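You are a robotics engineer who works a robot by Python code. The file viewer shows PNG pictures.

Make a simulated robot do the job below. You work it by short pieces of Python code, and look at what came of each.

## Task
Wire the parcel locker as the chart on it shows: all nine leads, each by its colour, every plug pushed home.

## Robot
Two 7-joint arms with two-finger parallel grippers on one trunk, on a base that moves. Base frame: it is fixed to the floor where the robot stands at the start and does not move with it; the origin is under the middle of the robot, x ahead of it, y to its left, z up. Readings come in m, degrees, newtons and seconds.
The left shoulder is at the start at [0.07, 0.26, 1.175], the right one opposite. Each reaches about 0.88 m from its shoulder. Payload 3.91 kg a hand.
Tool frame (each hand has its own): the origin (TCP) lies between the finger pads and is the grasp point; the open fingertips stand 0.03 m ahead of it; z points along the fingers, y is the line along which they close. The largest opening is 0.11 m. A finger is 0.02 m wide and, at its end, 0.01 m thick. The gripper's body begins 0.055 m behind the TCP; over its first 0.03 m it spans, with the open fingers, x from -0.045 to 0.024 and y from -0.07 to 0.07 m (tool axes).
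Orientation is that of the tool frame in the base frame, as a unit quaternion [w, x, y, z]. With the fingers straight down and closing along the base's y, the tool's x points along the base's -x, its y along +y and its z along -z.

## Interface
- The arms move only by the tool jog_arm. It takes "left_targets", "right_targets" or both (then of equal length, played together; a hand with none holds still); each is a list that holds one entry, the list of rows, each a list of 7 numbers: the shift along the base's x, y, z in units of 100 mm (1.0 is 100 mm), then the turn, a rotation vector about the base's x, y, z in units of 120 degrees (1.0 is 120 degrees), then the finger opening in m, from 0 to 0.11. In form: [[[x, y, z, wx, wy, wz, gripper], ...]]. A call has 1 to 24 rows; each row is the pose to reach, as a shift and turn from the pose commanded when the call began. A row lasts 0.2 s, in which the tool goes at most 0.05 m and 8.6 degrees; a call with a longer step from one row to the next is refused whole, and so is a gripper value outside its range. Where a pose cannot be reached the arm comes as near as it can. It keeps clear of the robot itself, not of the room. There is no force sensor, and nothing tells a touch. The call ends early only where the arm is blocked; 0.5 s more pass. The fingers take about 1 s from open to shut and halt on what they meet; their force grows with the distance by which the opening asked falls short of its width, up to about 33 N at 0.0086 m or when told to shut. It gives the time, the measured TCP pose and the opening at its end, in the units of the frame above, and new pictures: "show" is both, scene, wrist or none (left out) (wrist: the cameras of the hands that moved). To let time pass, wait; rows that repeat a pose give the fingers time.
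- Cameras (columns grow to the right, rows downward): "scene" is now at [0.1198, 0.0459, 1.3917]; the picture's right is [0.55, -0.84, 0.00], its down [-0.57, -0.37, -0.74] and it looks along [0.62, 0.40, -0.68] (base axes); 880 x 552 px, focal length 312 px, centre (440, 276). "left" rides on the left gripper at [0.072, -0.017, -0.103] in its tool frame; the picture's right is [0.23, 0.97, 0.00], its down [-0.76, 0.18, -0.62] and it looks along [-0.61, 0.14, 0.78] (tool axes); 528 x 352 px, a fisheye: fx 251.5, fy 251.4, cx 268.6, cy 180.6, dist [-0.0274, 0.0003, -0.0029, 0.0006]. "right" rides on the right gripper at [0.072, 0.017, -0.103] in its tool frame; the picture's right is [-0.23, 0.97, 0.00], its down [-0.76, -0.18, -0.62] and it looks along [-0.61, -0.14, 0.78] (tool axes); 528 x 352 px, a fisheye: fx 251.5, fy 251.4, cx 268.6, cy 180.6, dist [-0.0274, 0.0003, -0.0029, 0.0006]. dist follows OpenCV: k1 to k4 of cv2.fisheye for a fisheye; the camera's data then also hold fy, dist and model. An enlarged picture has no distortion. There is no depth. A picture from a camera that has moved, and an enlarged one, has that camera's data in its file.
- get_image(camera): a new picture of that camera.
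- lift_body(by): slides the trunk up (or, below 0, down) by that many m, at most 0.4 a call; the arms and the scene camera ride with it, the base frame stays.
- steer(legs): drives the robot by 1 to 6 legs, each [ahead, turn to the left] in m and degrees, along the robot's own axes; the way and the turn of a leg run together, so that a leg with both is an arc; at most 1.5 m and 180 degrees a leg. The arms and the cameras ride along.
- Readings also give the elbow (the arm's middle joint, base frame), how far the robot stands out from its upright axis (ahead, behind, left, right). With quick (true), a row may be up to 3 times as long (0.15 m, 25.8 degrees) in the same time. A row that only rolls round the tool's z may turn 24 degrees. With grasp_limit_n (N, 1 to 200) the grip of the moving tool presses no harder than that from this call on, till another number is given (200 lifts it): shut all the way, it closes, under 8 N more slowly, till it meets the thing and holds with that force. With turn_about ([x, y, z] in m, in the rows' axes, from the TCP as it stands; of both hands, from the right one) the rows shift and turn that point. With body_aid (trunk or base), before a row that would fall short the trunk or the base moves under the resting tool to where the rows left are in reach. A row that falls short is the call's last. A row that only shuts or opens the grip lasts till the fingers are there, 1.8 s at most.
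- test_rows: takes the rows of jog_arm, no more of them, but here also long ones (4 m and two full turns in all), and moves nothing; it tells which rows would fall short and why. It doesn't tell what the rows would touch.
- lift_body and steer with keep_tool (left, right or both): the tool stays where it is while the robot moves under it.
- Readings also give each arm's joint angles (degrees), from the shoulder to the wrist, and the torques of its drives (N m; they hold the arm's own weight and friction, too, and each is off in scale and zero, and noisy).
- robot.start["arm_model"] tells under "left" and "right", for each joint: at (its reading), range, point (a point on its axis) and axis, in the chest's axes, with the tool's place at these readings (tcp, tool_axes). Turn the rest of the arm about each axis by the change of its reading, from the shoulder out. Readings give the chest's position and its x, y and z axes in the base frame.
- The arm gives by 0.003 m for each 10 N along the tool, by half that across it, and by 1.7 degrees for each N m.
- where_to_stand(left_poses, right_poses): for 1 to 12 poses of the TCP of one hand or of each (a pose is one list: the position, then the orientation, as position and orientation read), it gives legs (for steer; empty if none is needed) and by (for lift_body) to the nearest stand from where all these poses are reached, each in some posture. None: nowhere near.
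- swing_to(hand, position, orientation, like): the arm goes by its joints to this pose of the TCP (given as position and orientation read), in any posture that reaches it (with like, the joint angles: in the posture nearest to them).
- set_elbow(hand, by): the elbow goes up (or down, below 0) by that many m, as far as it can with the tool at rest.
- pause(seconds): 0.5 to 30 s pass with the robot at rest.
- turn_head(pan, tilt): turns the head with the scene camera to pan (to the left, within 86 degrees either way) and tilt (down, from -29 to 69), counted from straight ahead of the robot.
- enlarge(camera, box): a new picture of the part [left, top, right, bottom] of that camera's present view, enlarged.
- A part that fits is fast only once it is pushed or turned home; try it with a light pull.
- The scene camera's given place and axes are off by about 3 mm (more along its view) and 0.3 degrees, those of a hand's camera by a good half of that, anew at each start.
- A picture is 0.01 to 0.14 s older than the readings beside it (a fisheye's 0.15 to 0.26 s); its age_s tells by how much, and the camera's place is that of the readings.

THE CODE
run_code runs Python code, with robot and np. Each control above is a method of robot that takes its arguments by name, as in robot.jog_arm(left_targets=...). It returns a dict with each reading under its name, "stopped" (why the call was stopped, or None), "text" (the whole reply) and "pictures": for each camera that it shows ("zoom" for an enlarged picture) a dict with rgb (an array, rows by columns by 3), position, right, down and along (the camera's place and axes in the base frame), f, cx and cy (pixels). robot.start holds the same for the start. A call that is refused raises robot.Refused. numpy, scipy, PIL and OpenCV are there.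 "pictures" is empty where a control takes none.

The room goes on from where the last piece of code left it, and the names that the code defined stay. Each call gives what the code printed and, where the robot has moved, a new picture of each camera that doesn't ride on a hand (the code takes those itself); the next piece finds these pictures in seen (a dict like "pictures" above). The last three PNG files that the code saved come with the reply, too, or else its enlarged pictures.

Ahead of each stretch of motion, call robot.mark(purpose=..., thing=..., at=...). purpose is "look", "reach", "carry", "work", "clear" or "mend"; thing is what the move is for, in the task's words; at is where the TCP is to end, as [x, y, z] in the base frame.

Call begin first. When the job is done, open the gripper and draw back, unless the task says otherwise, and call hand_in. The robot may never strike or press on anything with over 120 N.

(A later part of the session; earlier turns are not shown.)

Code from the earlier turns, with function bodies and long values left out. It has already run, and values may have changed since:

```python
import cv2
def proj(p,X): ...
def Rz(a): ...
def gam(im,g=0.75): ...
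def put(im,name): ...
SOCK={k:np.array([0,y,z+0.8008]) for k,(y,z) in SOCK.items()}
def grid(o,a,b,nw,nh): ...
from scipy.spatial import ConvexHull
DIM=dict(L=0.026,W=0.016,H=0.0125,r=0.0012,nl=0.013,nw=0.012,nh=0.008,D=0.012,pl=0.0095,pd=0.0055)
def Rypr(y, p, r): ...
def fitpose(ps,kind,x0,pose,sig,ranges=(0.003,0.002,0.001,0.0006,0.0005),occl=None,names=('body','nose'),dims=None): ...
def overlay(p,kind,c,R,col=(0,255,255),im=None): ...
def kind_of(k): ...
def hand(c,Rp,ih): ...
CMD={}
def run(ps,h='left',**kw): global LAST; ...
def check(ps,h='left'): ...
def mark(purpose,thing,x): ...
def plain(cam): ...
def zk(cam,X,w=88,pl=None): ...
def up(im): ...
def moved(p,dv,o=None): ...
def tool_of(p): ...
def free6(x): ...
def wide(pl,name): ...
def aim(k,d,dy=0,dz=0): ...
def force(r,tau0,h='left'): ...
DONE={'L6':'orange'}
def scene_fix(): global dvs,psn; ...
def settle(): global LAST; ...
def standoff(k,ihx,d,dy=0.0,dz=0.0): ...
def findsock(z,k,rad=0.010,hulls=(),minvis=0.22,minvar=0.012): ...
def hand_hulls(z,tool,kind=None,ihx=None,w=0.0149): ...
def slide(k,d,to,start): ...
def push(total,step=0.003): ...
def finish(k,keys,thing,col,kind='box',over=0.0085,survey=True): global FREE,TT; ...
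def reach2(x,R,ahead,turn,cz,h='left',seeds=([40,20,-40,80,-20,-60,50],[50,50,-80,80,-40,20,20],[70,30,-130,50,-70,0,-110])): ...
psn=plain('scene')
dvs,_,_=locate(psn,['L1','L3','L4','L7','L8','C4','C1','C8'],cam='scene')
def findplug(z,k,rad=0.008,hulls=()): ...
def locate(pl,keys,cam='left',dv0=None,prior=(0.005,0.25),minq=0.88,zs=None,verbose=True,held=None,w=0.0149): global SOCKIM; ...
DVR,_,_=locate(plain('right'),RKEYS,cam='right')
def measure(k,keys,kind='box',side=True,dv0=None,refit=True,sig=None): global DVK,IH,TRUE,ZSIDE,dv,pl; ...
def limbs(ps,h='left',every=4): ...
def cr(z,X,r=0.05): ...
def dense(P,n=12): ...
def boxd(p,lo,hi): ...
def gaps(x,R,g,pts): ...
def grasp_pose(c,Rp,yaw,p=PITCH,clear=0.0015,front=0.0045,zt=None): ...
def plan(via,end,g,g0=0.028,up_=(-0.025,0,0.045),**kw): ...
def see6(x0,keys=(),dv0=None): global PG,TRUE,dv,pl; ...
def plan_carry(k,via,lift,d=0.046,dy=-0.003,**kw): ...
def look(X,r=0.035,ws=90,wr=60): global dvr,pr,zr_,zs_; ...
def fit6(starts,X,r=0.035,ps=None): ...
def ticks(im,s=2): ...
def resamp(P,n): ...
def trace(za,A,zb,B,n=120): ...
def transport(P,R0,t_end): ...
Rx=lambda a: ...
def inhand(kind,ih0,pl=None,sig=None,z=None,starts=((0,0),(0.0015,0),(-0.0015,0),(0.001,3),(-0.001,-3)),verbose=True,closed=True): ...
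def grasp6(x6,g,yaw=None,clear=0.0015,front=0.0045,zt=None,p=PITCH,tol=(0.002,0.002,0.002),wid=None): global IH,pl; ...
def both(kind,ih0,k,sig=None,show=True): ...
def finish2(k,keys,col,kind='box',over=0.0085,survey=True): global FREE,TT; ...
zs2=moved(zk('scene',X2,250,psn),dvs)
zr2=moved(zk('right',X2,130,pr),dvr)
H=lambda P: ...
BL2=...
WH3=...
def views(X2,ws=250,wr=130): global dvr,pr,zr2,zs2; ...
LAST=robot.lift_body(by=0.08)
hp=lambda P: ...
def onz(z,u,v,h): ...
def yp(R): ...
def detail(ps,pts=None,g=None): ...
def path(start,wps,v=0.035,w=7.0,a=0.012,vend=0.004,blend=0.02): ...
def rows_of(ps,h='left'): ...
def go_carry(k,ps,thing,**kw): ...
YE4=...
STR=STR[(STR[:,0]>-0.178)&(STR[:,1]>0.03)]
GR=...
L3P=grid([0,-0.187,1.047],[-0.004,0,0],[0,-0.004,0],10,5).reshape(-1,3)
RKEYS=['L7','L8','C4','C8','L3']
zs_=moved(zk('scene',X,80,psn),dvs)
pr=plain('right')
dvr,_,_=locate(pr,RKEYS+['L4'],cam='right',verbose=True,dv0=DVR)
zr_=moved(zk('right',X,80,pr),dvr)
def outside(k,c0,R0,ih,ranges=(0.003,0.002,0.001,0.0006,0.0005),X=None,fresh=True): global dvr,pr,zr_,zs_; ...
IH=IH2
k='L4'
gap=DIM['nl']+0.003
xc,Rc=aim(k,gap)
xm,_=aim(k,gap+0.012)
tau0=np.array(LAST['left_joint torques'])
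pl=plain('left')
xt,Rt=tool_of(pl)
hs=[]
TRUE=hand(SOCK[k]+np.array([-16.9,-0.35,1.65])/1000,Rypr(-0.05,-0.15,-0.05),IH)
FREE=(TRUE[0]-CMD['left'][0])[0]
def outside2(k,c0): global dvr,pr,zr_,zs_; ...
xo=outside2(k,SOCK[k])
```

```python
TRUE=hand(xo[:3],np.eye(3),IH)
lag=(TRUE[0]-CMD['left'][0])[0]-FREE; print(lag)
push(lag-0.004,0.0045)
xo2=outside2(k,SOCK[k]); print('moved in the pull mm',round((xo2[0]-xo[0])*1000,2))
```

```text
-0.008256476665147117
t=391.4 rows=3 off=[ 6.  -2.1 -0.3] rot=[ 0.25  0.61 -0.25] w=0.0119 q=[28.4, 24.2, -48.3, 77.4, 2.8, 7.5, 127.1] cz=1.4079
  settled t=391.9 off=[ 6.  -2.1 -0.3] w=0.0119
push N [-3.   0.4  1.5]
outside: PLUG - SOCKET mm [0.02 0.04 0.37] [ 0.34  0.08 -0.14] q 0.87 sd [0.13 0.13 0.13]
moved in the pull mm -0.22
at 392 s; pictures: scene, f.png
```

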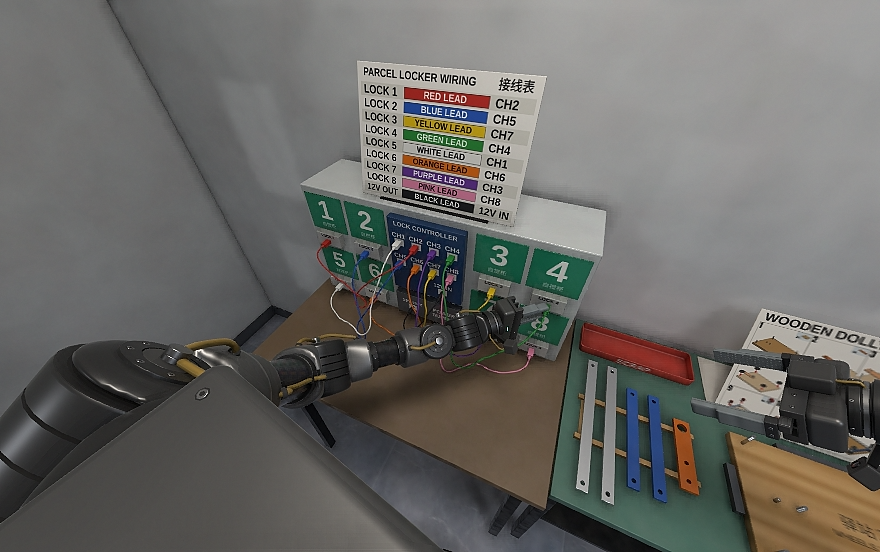

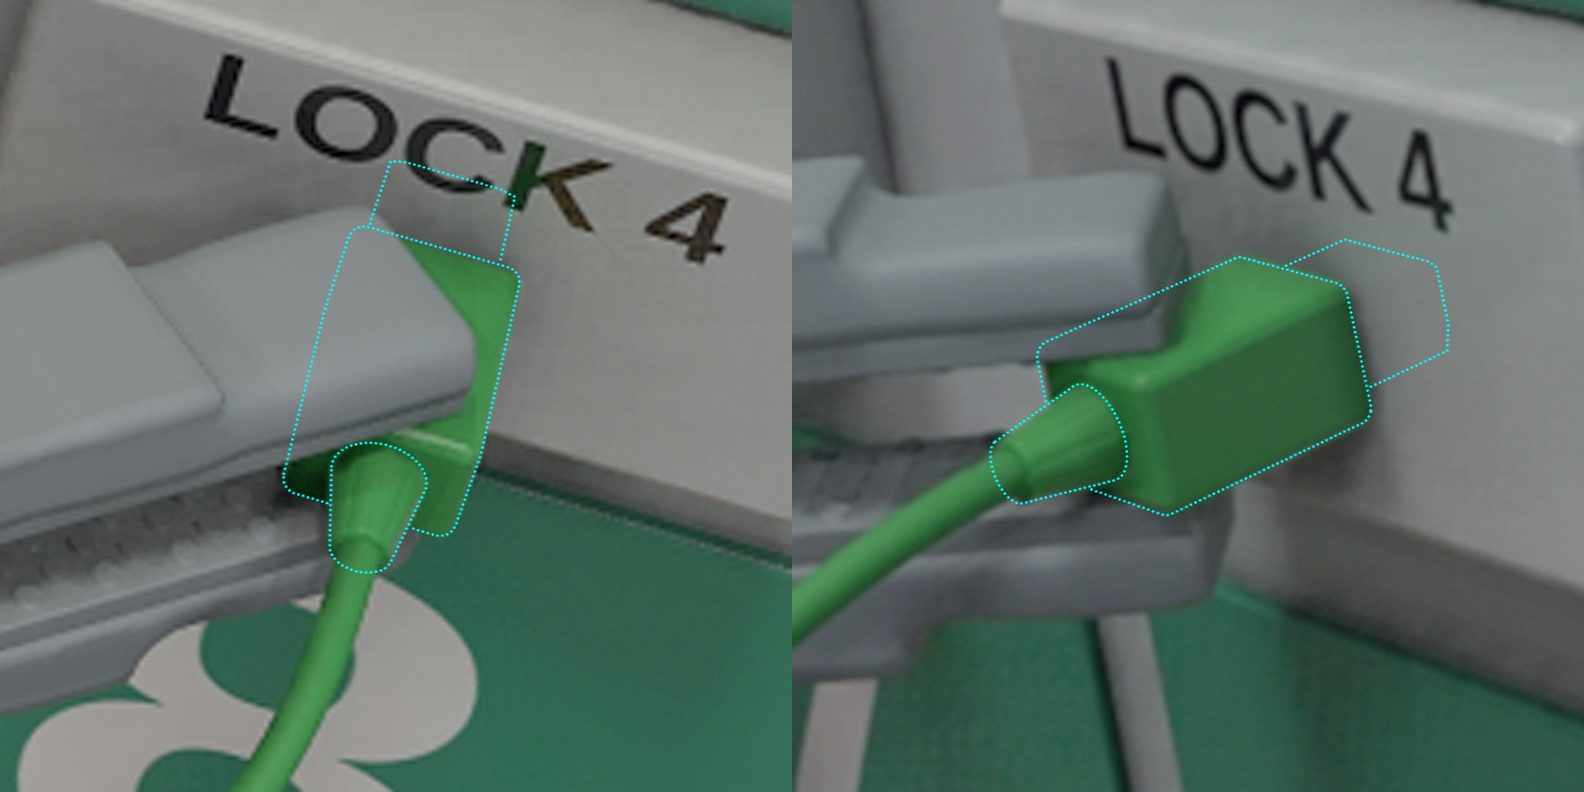

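```python
DONE['L4']='green'
views(np.array([-0.10,-0.27,0.97]),ws=170,wr=170)
pl=plain('left'); wide(pl,'a.png')
```

```text
at 392 s; pictures: s2.png, r2.png, a.png
```

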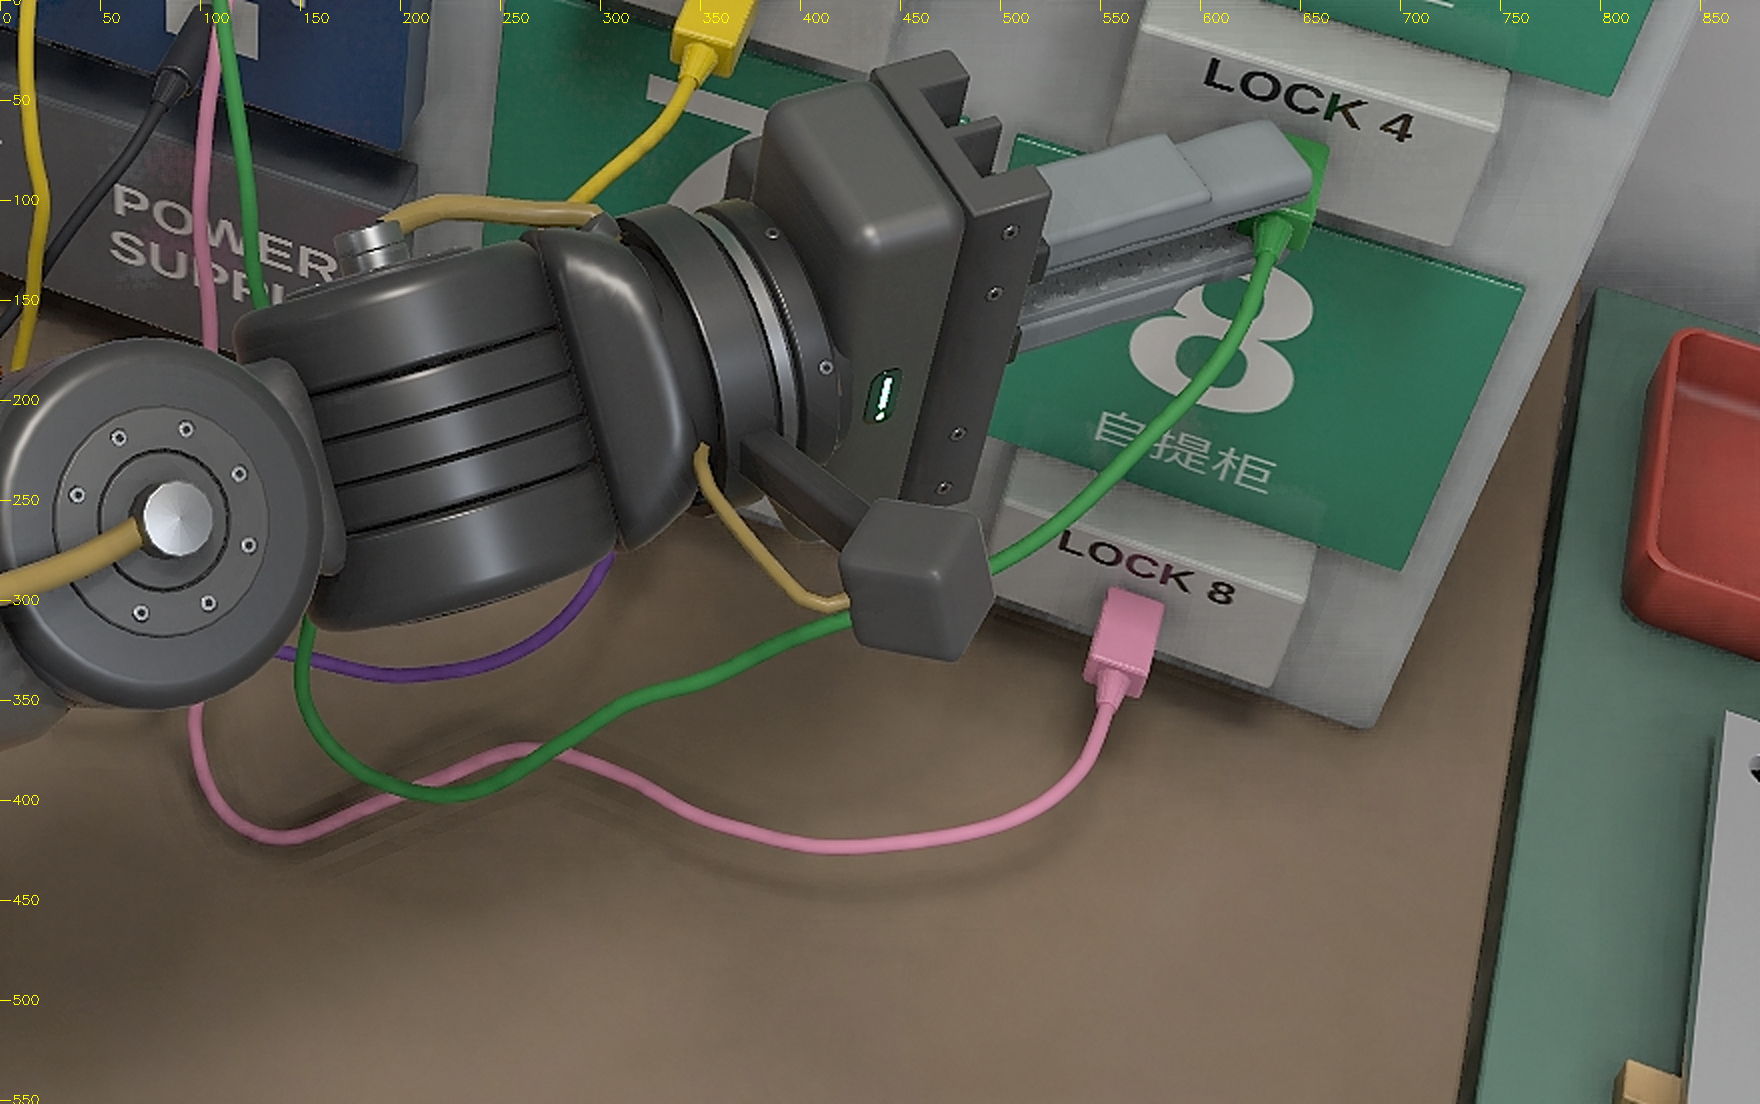

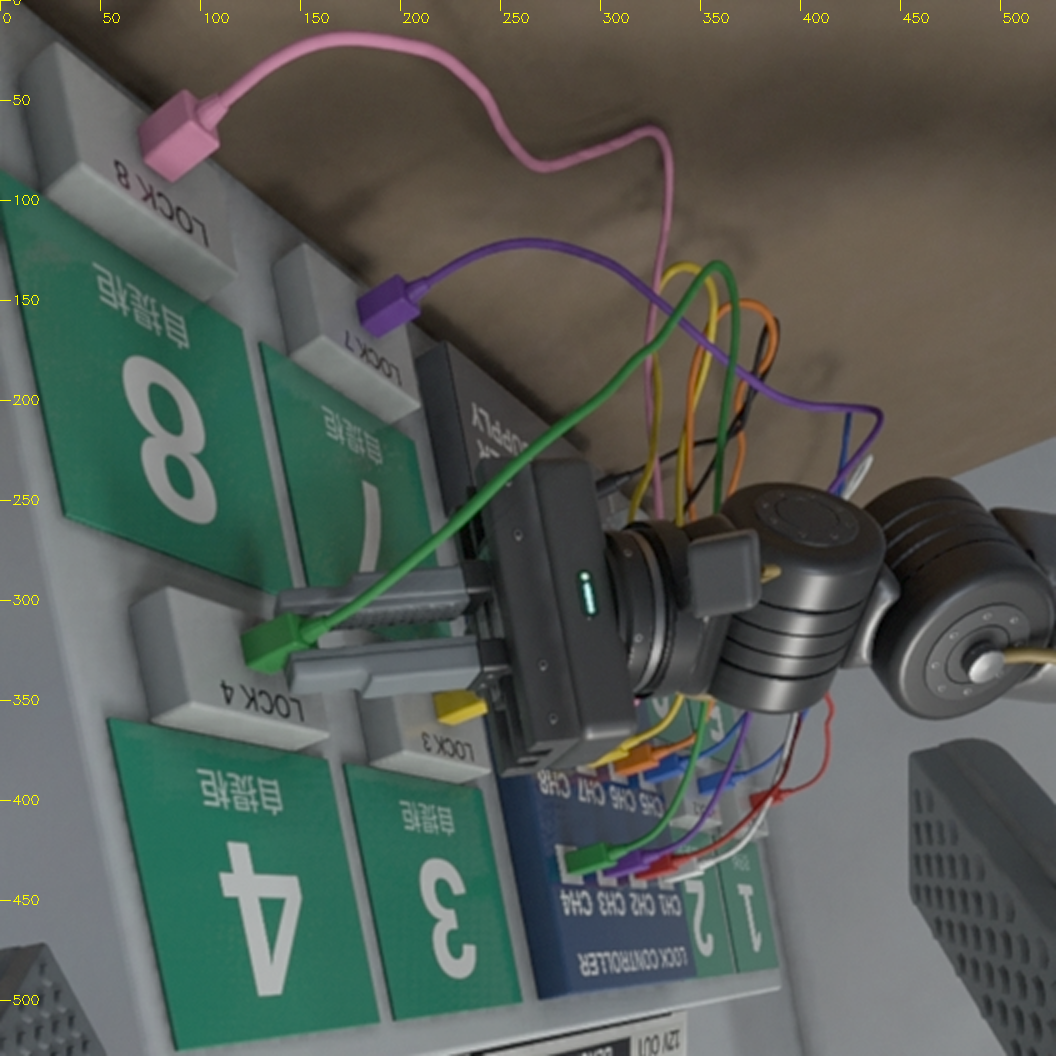

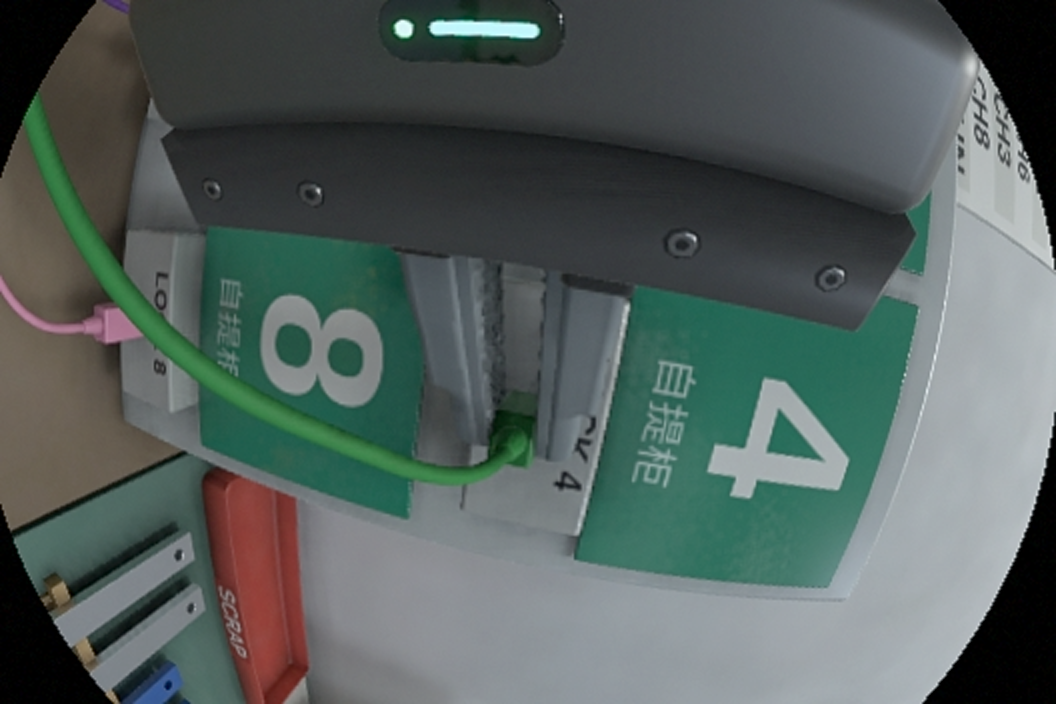

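```python
GR2=trace(zs2,H([(1266,262),(1252,310),(1215,375),(1150,440),(1075,515),(1000,565),(920,592),(845,620),(760,652),(690,683),(630,700),(570,740),(500,782),(445,796)]),
         zr2,H([(328,624),(370,592),(420,553),(480,498),(530,452),(600,398),(630,362),(655,345),(680,305),(705,272),(718,265)]))
print(GR2[::8].round(3))
PLUG4=grid([0,-0.327,1.041],[-0.003,0,0],[0,-0.004,0],13,5).reshape(-1,3); PLUG4=PLUG4[(PLUG4[:,0]>-0.027)|(np.abs(PLUG4[:,1]+0.335)<0.0045)]
x0,R0_,_=CMD['left']; xt=TRUE[0]; d0=xt-x0-np.array([0.004,0,0]); print(d0)
xe=np.array([-0.29,-0.30,1.10])
wps=[(x0+[-0.012,0.024,0.0],R0_,0.034),(x0+[-0.05,0.024,0.04],R0_,0.034),(x0+[-0.12,0.015,0.065],R0_,0.05),(xe,Rz(-8)@R0_,0.06)]
ps=path((x0,R0_,0.034),wps,blend=0.012,v=0.04,a=0.009); check(ps); limbs(ps)
for x,R,g in ps: print(x.round(3),'green',gaps(x+d0,R,g,GR2),'plug',gaps(x+d0,R,g,PLUG4)['finger'],'yellow',min(gaps(x+d0,R,g,np.vstack([YE4,L3P])).values()),'C4 lead',min(gaps(x+d0,R,g,GR[:70]).values()))
```

```text
max epipolar miss 0.0015
[[-0.039 -0.335  1.041]
 [-0.05  -0.335  1.039]
 [-0.063 -0.333  1.035]
 [-0.073 -0.328  1.03 ]
 [-0.083 -0.322  1.024]
 [-0.092 -0.316  1.017]
 [-0.101 -0.31   1.01 ]
 [-0.11  -0.302  1.002]
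 [-0.117 -0.291  0.993]
 [-0.123 -0.278  0.985]
 [-0.128 -0.266  0.976]
 [-0.133 -0.253  0.965]
 [-0.139 -0.241  0.954]
 [-0.145 -0.227  0.945]
 [-0.151 -0.216  0.932]
 [-0.158 -0.205  0.918]
 [-0.164 -0.191  0.907]]
[ 0.0046 -0.0003 -0.0025]
rows 13 max err 0.0001 min margin 19 end q [  2.  39. -52. 125.  11.  -8. 113.]
every row is in reach
shoulder [-0.6  -0.08  1.41] elbow end [-0.53  0.14  1.1 ] max x -0.41 wrist end [-0.4  -0.14  1.1 ] max x -0.17
[-0.044 -0.306  1.043] green {'finger': 19, 'rail': 16, 'body': 28, 'cam': 62} plug 17 yellow 17 C4 lead 52
[-0.05  -0.294  1.043] green {'finger': 22, 'rail': 18, 'body': 35, 'cam': 69} plug 18 yellow 13 C4 lead 49
[-0.063 -0.288  1.054] green {'finger': 19, 'rail': 18, 'body': 46, 'cam': 86} plug 18 yellow 19 C4 lead 57
[-0.084 -0.288  1.075] green {'finger': 16, 'rail': 34, 'body': 66, 'cam': 116} plug 31 yellow 33 C4 lead 77
[-0.115 -0.291  1.092] green {'finger': 32, 'rail': 58, 'body': 87, 'cam': 147} plug 54 yellow 59 C4 lead 106
[-0.149 -0.295  1.104] green {'finger': 51, 'rail': 79, 'body': 112, 'cam': 176} plug 85 yellow 89 C4 lead 127
[-0.184 -0.297  1.107] green {'finger': 73, 'rail': 95, 'body': 134, 'cam': 202} plug 119 yellow 118 C4 lead 148
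[-0.216 -0.298  1.105] green {'finger': 95, 'rail': 112, 'body': 154, 'cam': 224} plug 150 yellow 143 C4 lead 167
[-0.242 -0.299  1.103] green {'finger': 116, 'rail': 130, 'body': 170, 'cam': 243} plug 176 yellow 164 C4 lead 184
[-0.262 -0.299  1.102] green {'finger': 133, 'rail': 144, 'body': 184, 'cam': 258} plug 196 yellow 181 C4 lead 198
[-0.277 -0.3    1.101] green {'finger': 146, 'rail': 154, 'body': 194, 'cam': 269} plug 211 yellow 194 C4 lead 209
[-0.286 -0.3    1.1  ] green {'finger': 154, 'rail': 161, 'body': 200, 'cam': 276} plug 221 yellow 202 C4 lead 215
[-0.29 -0.3   1.1 ] green {'finger': 157, 'rail': 164, 'body': 202, 'cam': 278} plug 224 yellow 205 C4 lead 218
at 392 s; pictures: scene
```

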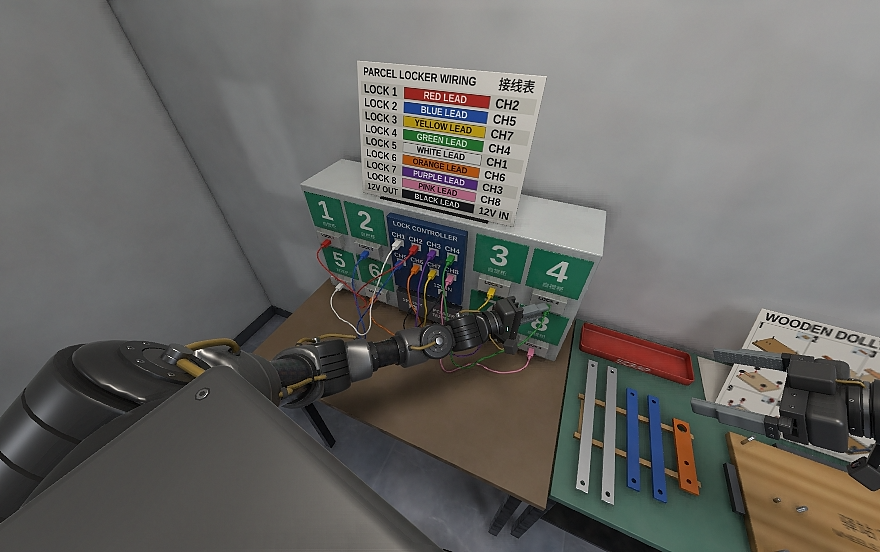

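```python
xe=np.array([-0.265,-0.315,1.095])
wps[-1]=(xe,R0_,0.06)
ps=path((x0,R0_,0.034),wps,blend=0.012,v=0.04,a=0.009); check(ps); limbs(ps)
mark('clear','green lead',xe)
run([(x0,R0_,0.034)]); run(ps); settle()
scene_fix(); z=zk('scene',np.array([-0.03,0,0.99]),360,psn); put(gam(z['rgb']),'all.png')
```

```text
rows 12 max err 0.0001 min margin 21 end q [  2.  32. -51. 123.  17. -13. 107.]
every row is in reach
shoulder [-0.6  -0.08  1.41] elbow end [-0.54  0.1   1.07] max x -0.41 wrist end [-0.39 -0.18  1.09] max x -0.17
t=392.8 rows=1 off=[ 2.1 -0.9 -0.9] rot=[ 0.54  0.19 -0.1 ] w=0.0337 q=[28.0, 24.4, -48.4, 77.8, 3.1, 7.5, 126.6] cz=1.4075
t=395.8 rows=12 off=[ 2.6 -1.4 -1.4] rot=[ 0.24  0.35 -0.36] w=0.0591 q=[2.8, 31.7, -51.4, 121.9, 16.5, -13.5, 108.3] cz=1.4082
  settled t=396.3 off=[ 2.7 -1.2 -1.4] w=0.0591
at 396 s; pictures: scene, all.png
```

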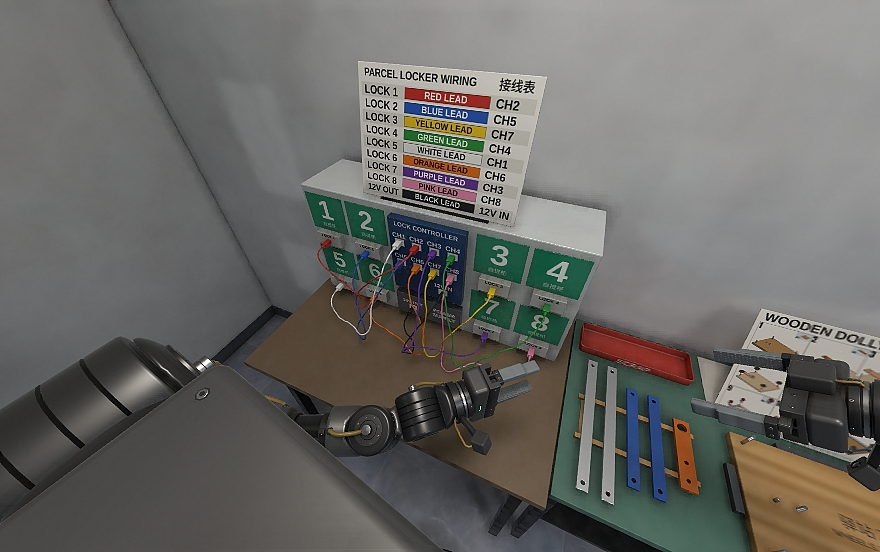

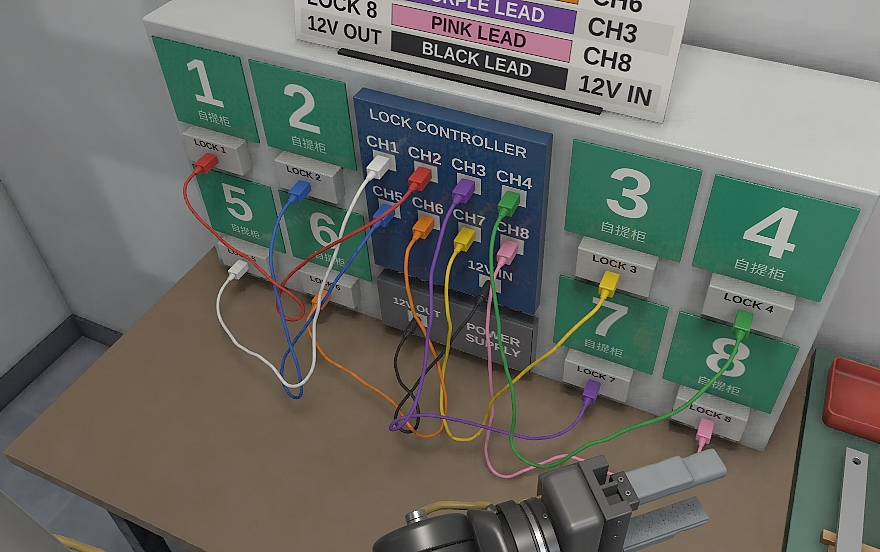

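```python
ORDER=['L1','C2','L2','C5','L3','C7','L4','C4','L5','C1','L6','C6','L7','C3','L8','C8','OUT','IN']
SKEYS=['L4','L3','L7','L8','C8','C4','C3','C2','C6','L1','L2']; scene_fix()
pr=plain('right'); dvr,_,_=locate(pr,['L4','L3','L7','L8','C4','C8'],cam='right',verbose=False,dv0=DVR)
kinds=[k_ for k_ in ('box','barrel','round','cyl') if True]
print(kind_of('black1'))
ZS={};ZR={};rowsS=[];rowsR=[]
for k in ORDER:
    kd=kind_of(DONE[k]+'1'); X=SOCK[k]-[0.014,0,0]
    ZS[k]=moved(zk('scene',X,60,psn),dvs); ZR[k]=moved(zk('right',X,58,pr),dvr)
    out=[]
    for z_ in (ZS[k],ZR[k]):
        x,q,sd=fitpose([z_],kd,[0.0,0,0],lambda x:(SOCK[k]+x,np.eye(3)),[0.004,0.0002,0.0002],ranges=(0.002,0.001,0.0006),names=('body',)); out.append((round(x[0]*1000,2),round(q,2)))
    print(k,DONE[k],out)
    a=cv2.resize(gam(cr(ZS[k],X,0.028)['rgb']),(300,300),interpolation=cv2.INTER_CUBIC); b=cv2.resize(up(gam(cr(ZR[k],X,0.028)['rgb'])),(300,300),interpolation=cv2.INTER_CUBIC)
    for im in (a,b): cv2.putText(im,k,(6,290),0,0.8,(255,255,0),2)
    rowsS.append(a); rowsR.append(b)
put(np.vstack([np.hstack(rowsS[i:i+6]) for i in (0,6,12)]),'vs.png'); put(np.vstack([np.hstack(rowsR[i:i+6]) for i in (0,6,12)]),'vr.png')
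put(gam(zk('scene',np.array([0.09,0,1.36]),260,psn)['rgb']),'chart.png')
```

```text
round
L1 red [(np.float64(0.16), 0.88), (np.float64(0.01), 0.76)]
C2 red [(np.float64(-0.24), 0.97), (np.float64(-0.02), 0.56)]
L2 blue [(np.float64(0.29), 0.66), (np.float64(0.04), 0.87)]
C5 blue [(np.float64(0.08), 0.84), (np.float64(0.05), 0.8)]
L3 yellow [(np.float64(-0.19), 0.95), (np.float64(-0.12), 0.83)]
C7 yellow [(np.float64(0.02), 0.98), (np.float64(-0.1), 0.86)]
L4 green [(np.float64(0.22), 0.78), (np.float64(0.24), 0.87)]
C4 green [(np.float64(-0.22), 0.9), (np.float64(0.01), 0.96)]
L5 white [(np.float64(0.0), 0.96), (np.float64(0.99), 0.62)]
C1 white [(np.float64(-0.08), 0.94), (np.float64(1.06), 0.68)]
L6 orange [(np.float64(-1.05), 0.61), (np.float64(-0.84), 0.78)]
C6 orange [(np.float64(-0.07), 0.99), (np.float64(-0.02), 0.84)]
L7 purple [(np.float64(-0.12), 0.89), (np.float64(-0.0), 0.98)]
C3 purple [(np.float64(0.01), 0.97), (np.float64(-0.09), 0.68)]
L8 pink [(np.float64(0.0), 0.94), (np.float64(0.06), 0.98)]
C8 pink [(np.float64(0.01), 0.98), (np.float64(0.18), 0.95)]
OUT black [(np.float64(-0.06), 0.57), (np.float64(0.09), 0.8)]
IN black [(np.float64(0.08), 0.53), (np.float64(0.08), 0.84)]
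at 396 s; pictures: vs.png, vr.png, chart.png
```

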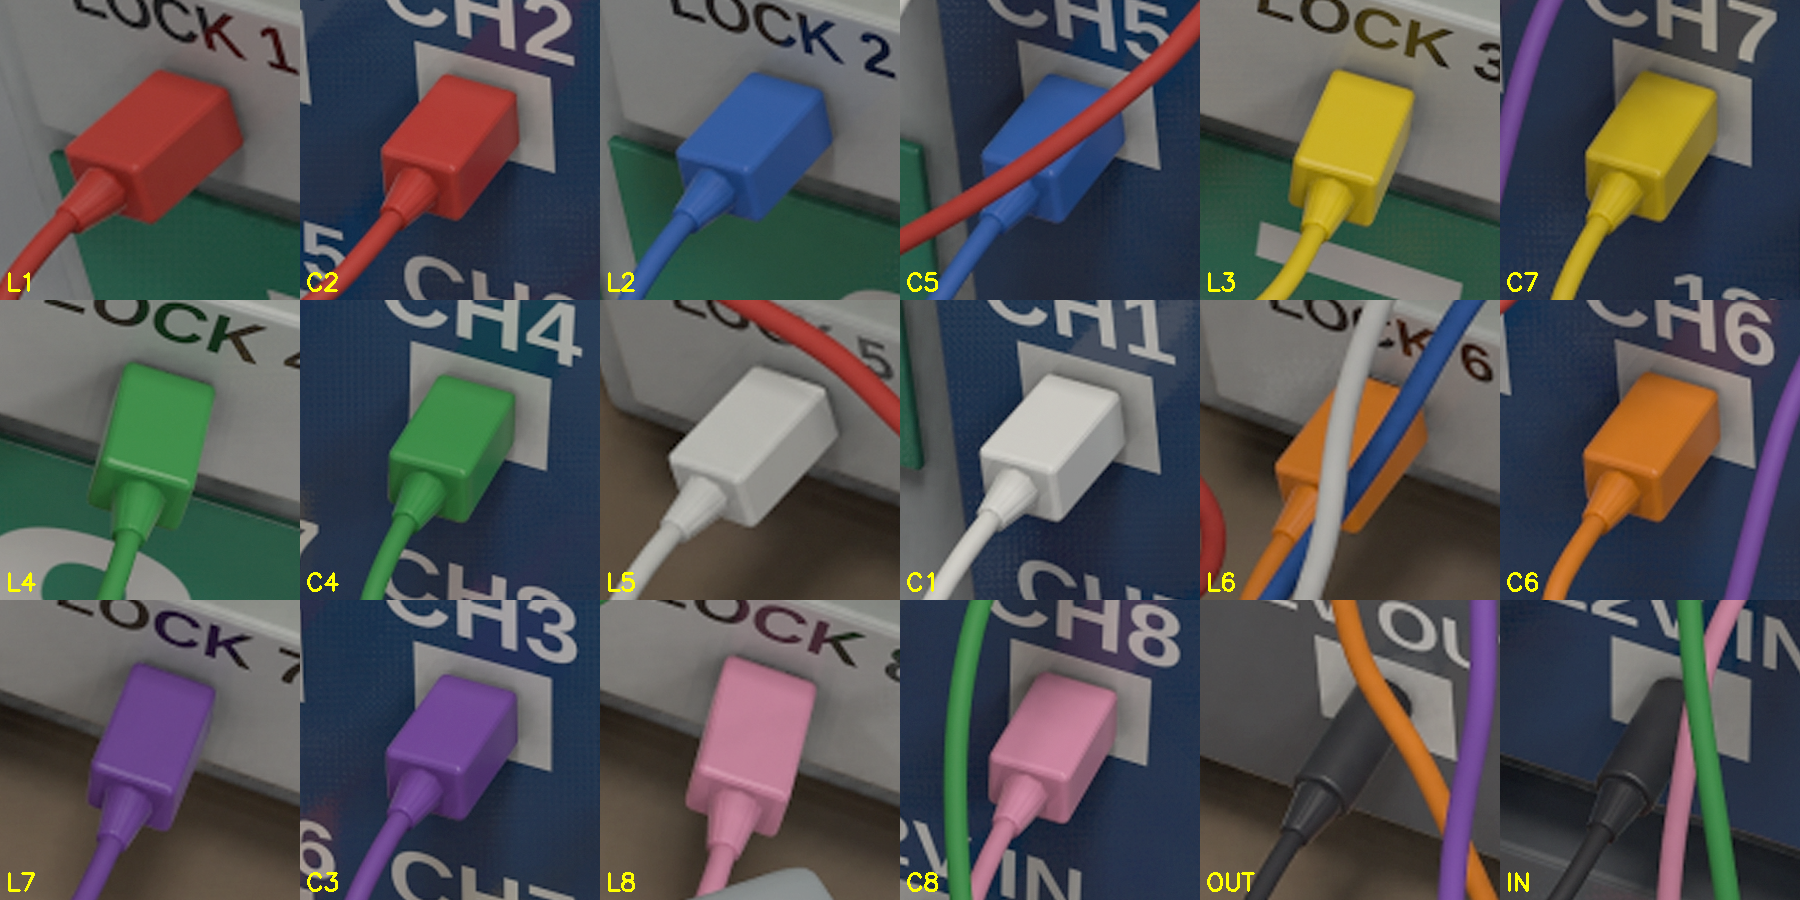

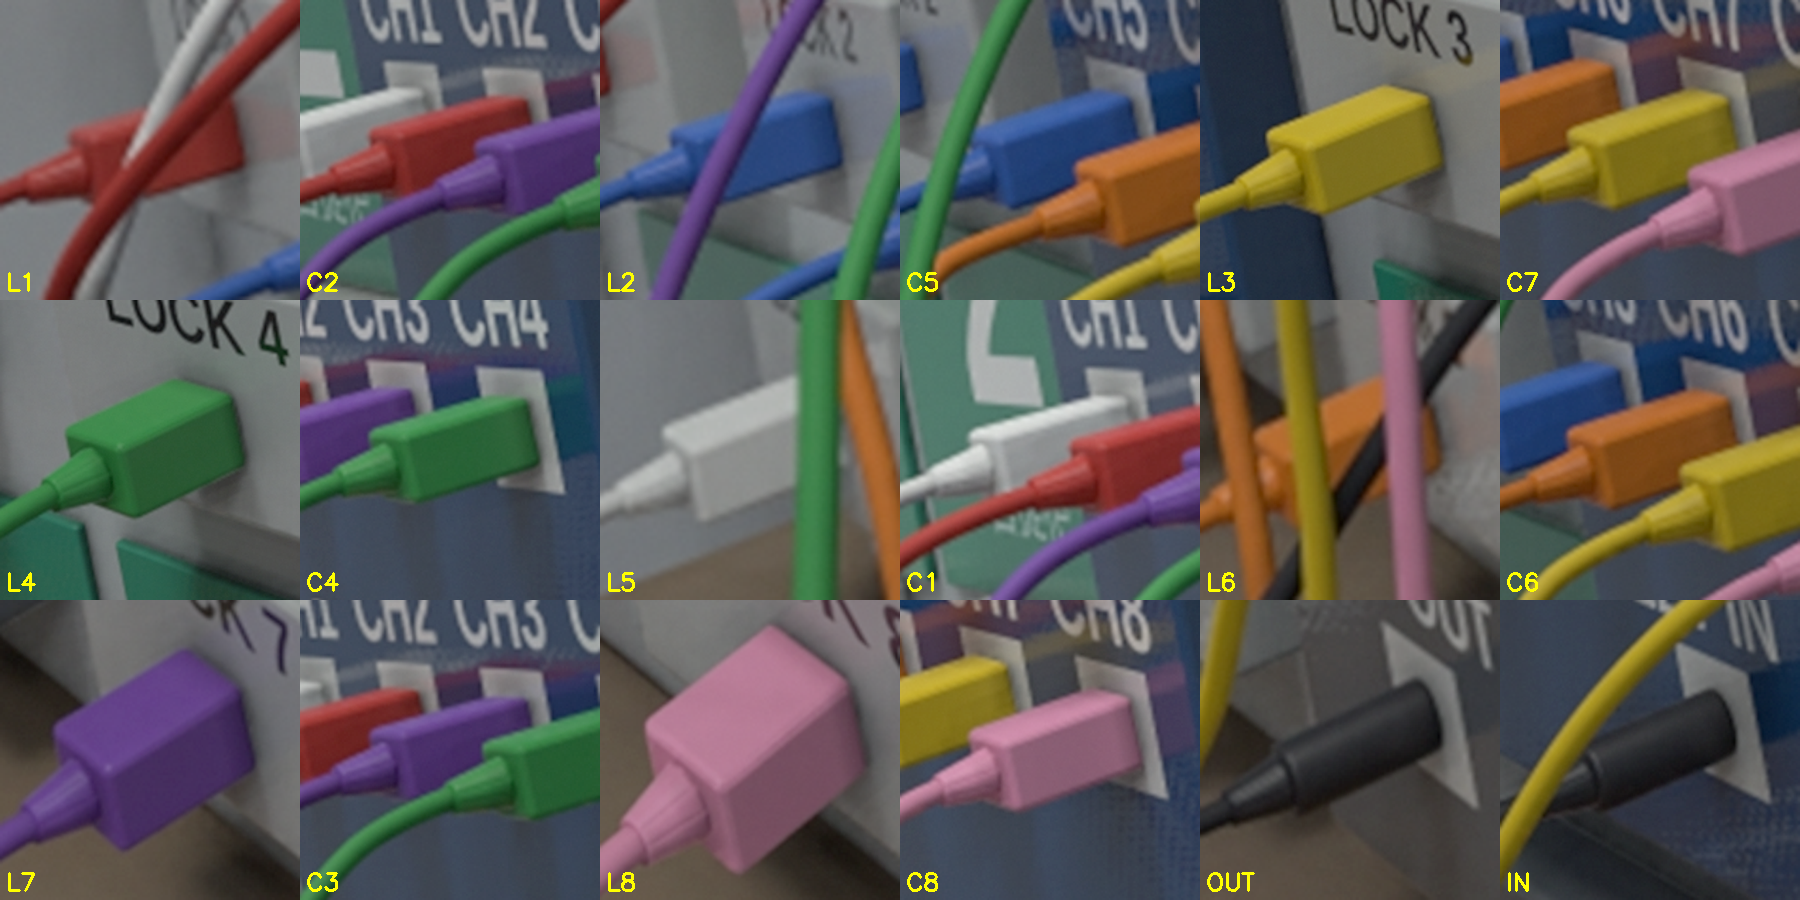

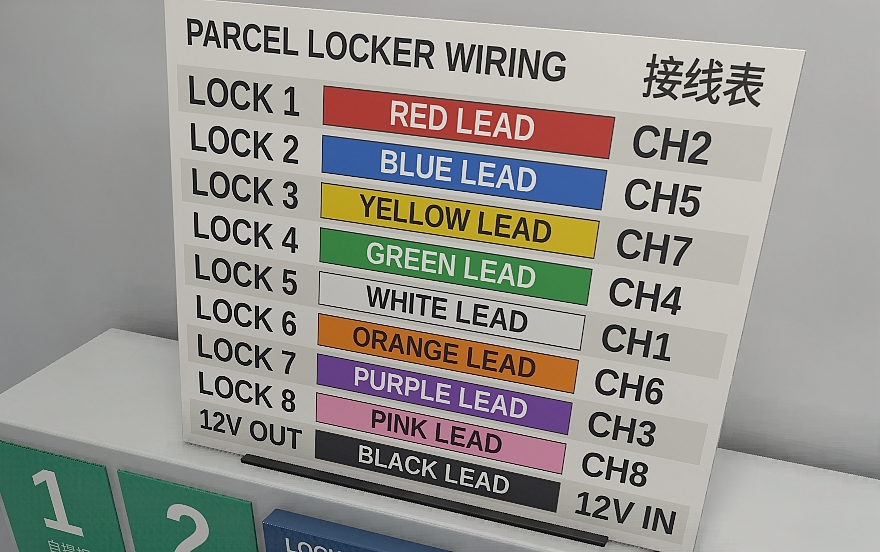

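```python
k='L6'; X=SOCK[k]-[0.014,0,0]; ims=[]
for z_,f_ in ((ZS[k],lambda i:i),(ZR[k],up)):
    row=[]
    for d in (0.0,-0.001):
        row.append(cv2.resize(f_(overlay(cr(z_,X,0.024),'box',SOCK[k]+[d,0,0],np.eye(3))),(700,700),interpolation=cv2.INTER_CUBIC))
    ims.append(np.hstack(row))
put(np.vstack(ims),'f.png')
print(SOCK['L6'],SOCK['L2'],SOCK['L7'],SOCK['L5'])
```

```text
[0.     0.195  0.8508] [0.     0.195  1.0408] [ 0.     -0.195   0.8508] [0.     0.335  0.8508]
at 396 s; pictures: f.png
```

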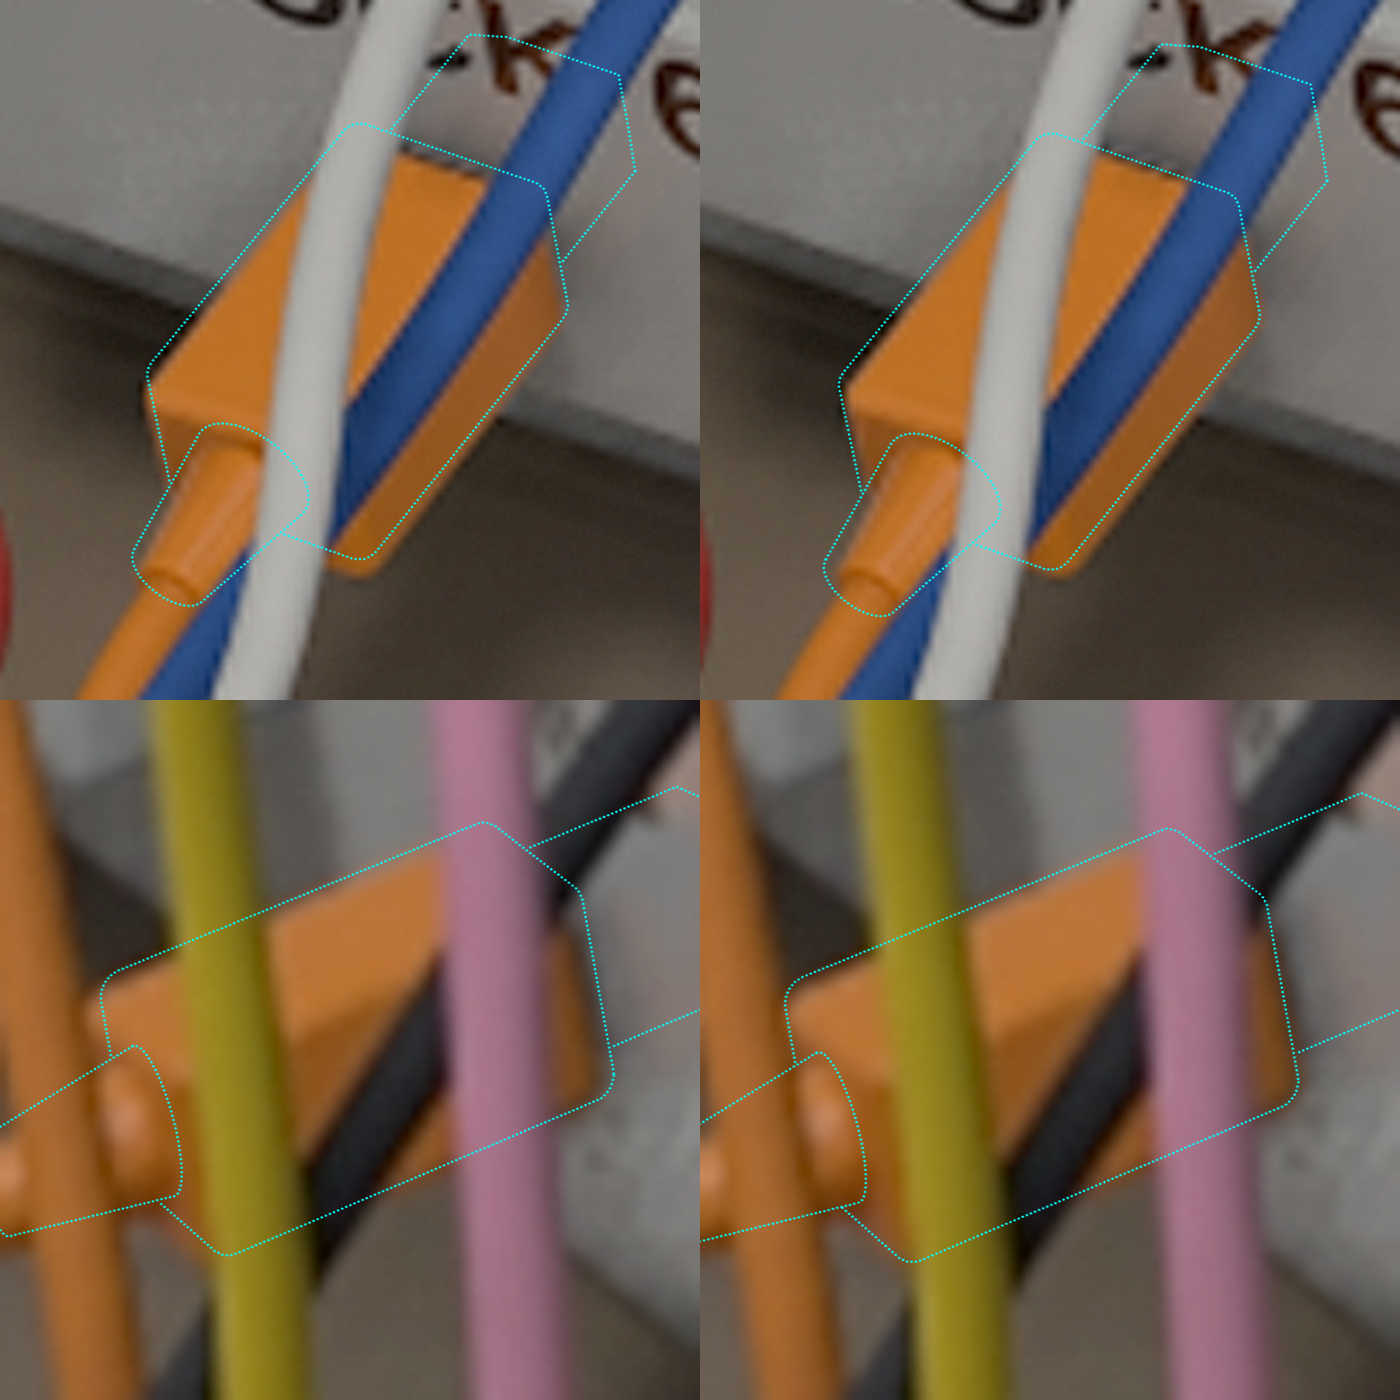

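```python
RKEYS=['L4','L3','L7','L8','C4','C8']
views(np.array([-0.09,0.19,0.96]),ws=175,wr=100)
def draw(z,P_,im,col):
    for u,v in proj(z,P_): cv2.circle(im,(int(u),int(v)),1,col,-1)
a=gam(zs2['rgb']).copy(); b=gam(zr2['rgb']).copy()
for P_,col in ((STR,(255,255,0)),(BL2,(0,255,255)),(WH3,(255,0,255))):
    draw(zs2,P_,a,col); draw(zr2,P_,b,col)
put(np.hstack([a,cv2.resize(b,(552,552))]),'f.png')
print(zs2['position'],zr2['position'])
```

```text
[-0.5866 -0.2981  1.6219] [-0.2787 -0.7006  1.2076]
at 396 s; pictures: s2.png, r2.png, f.png
```

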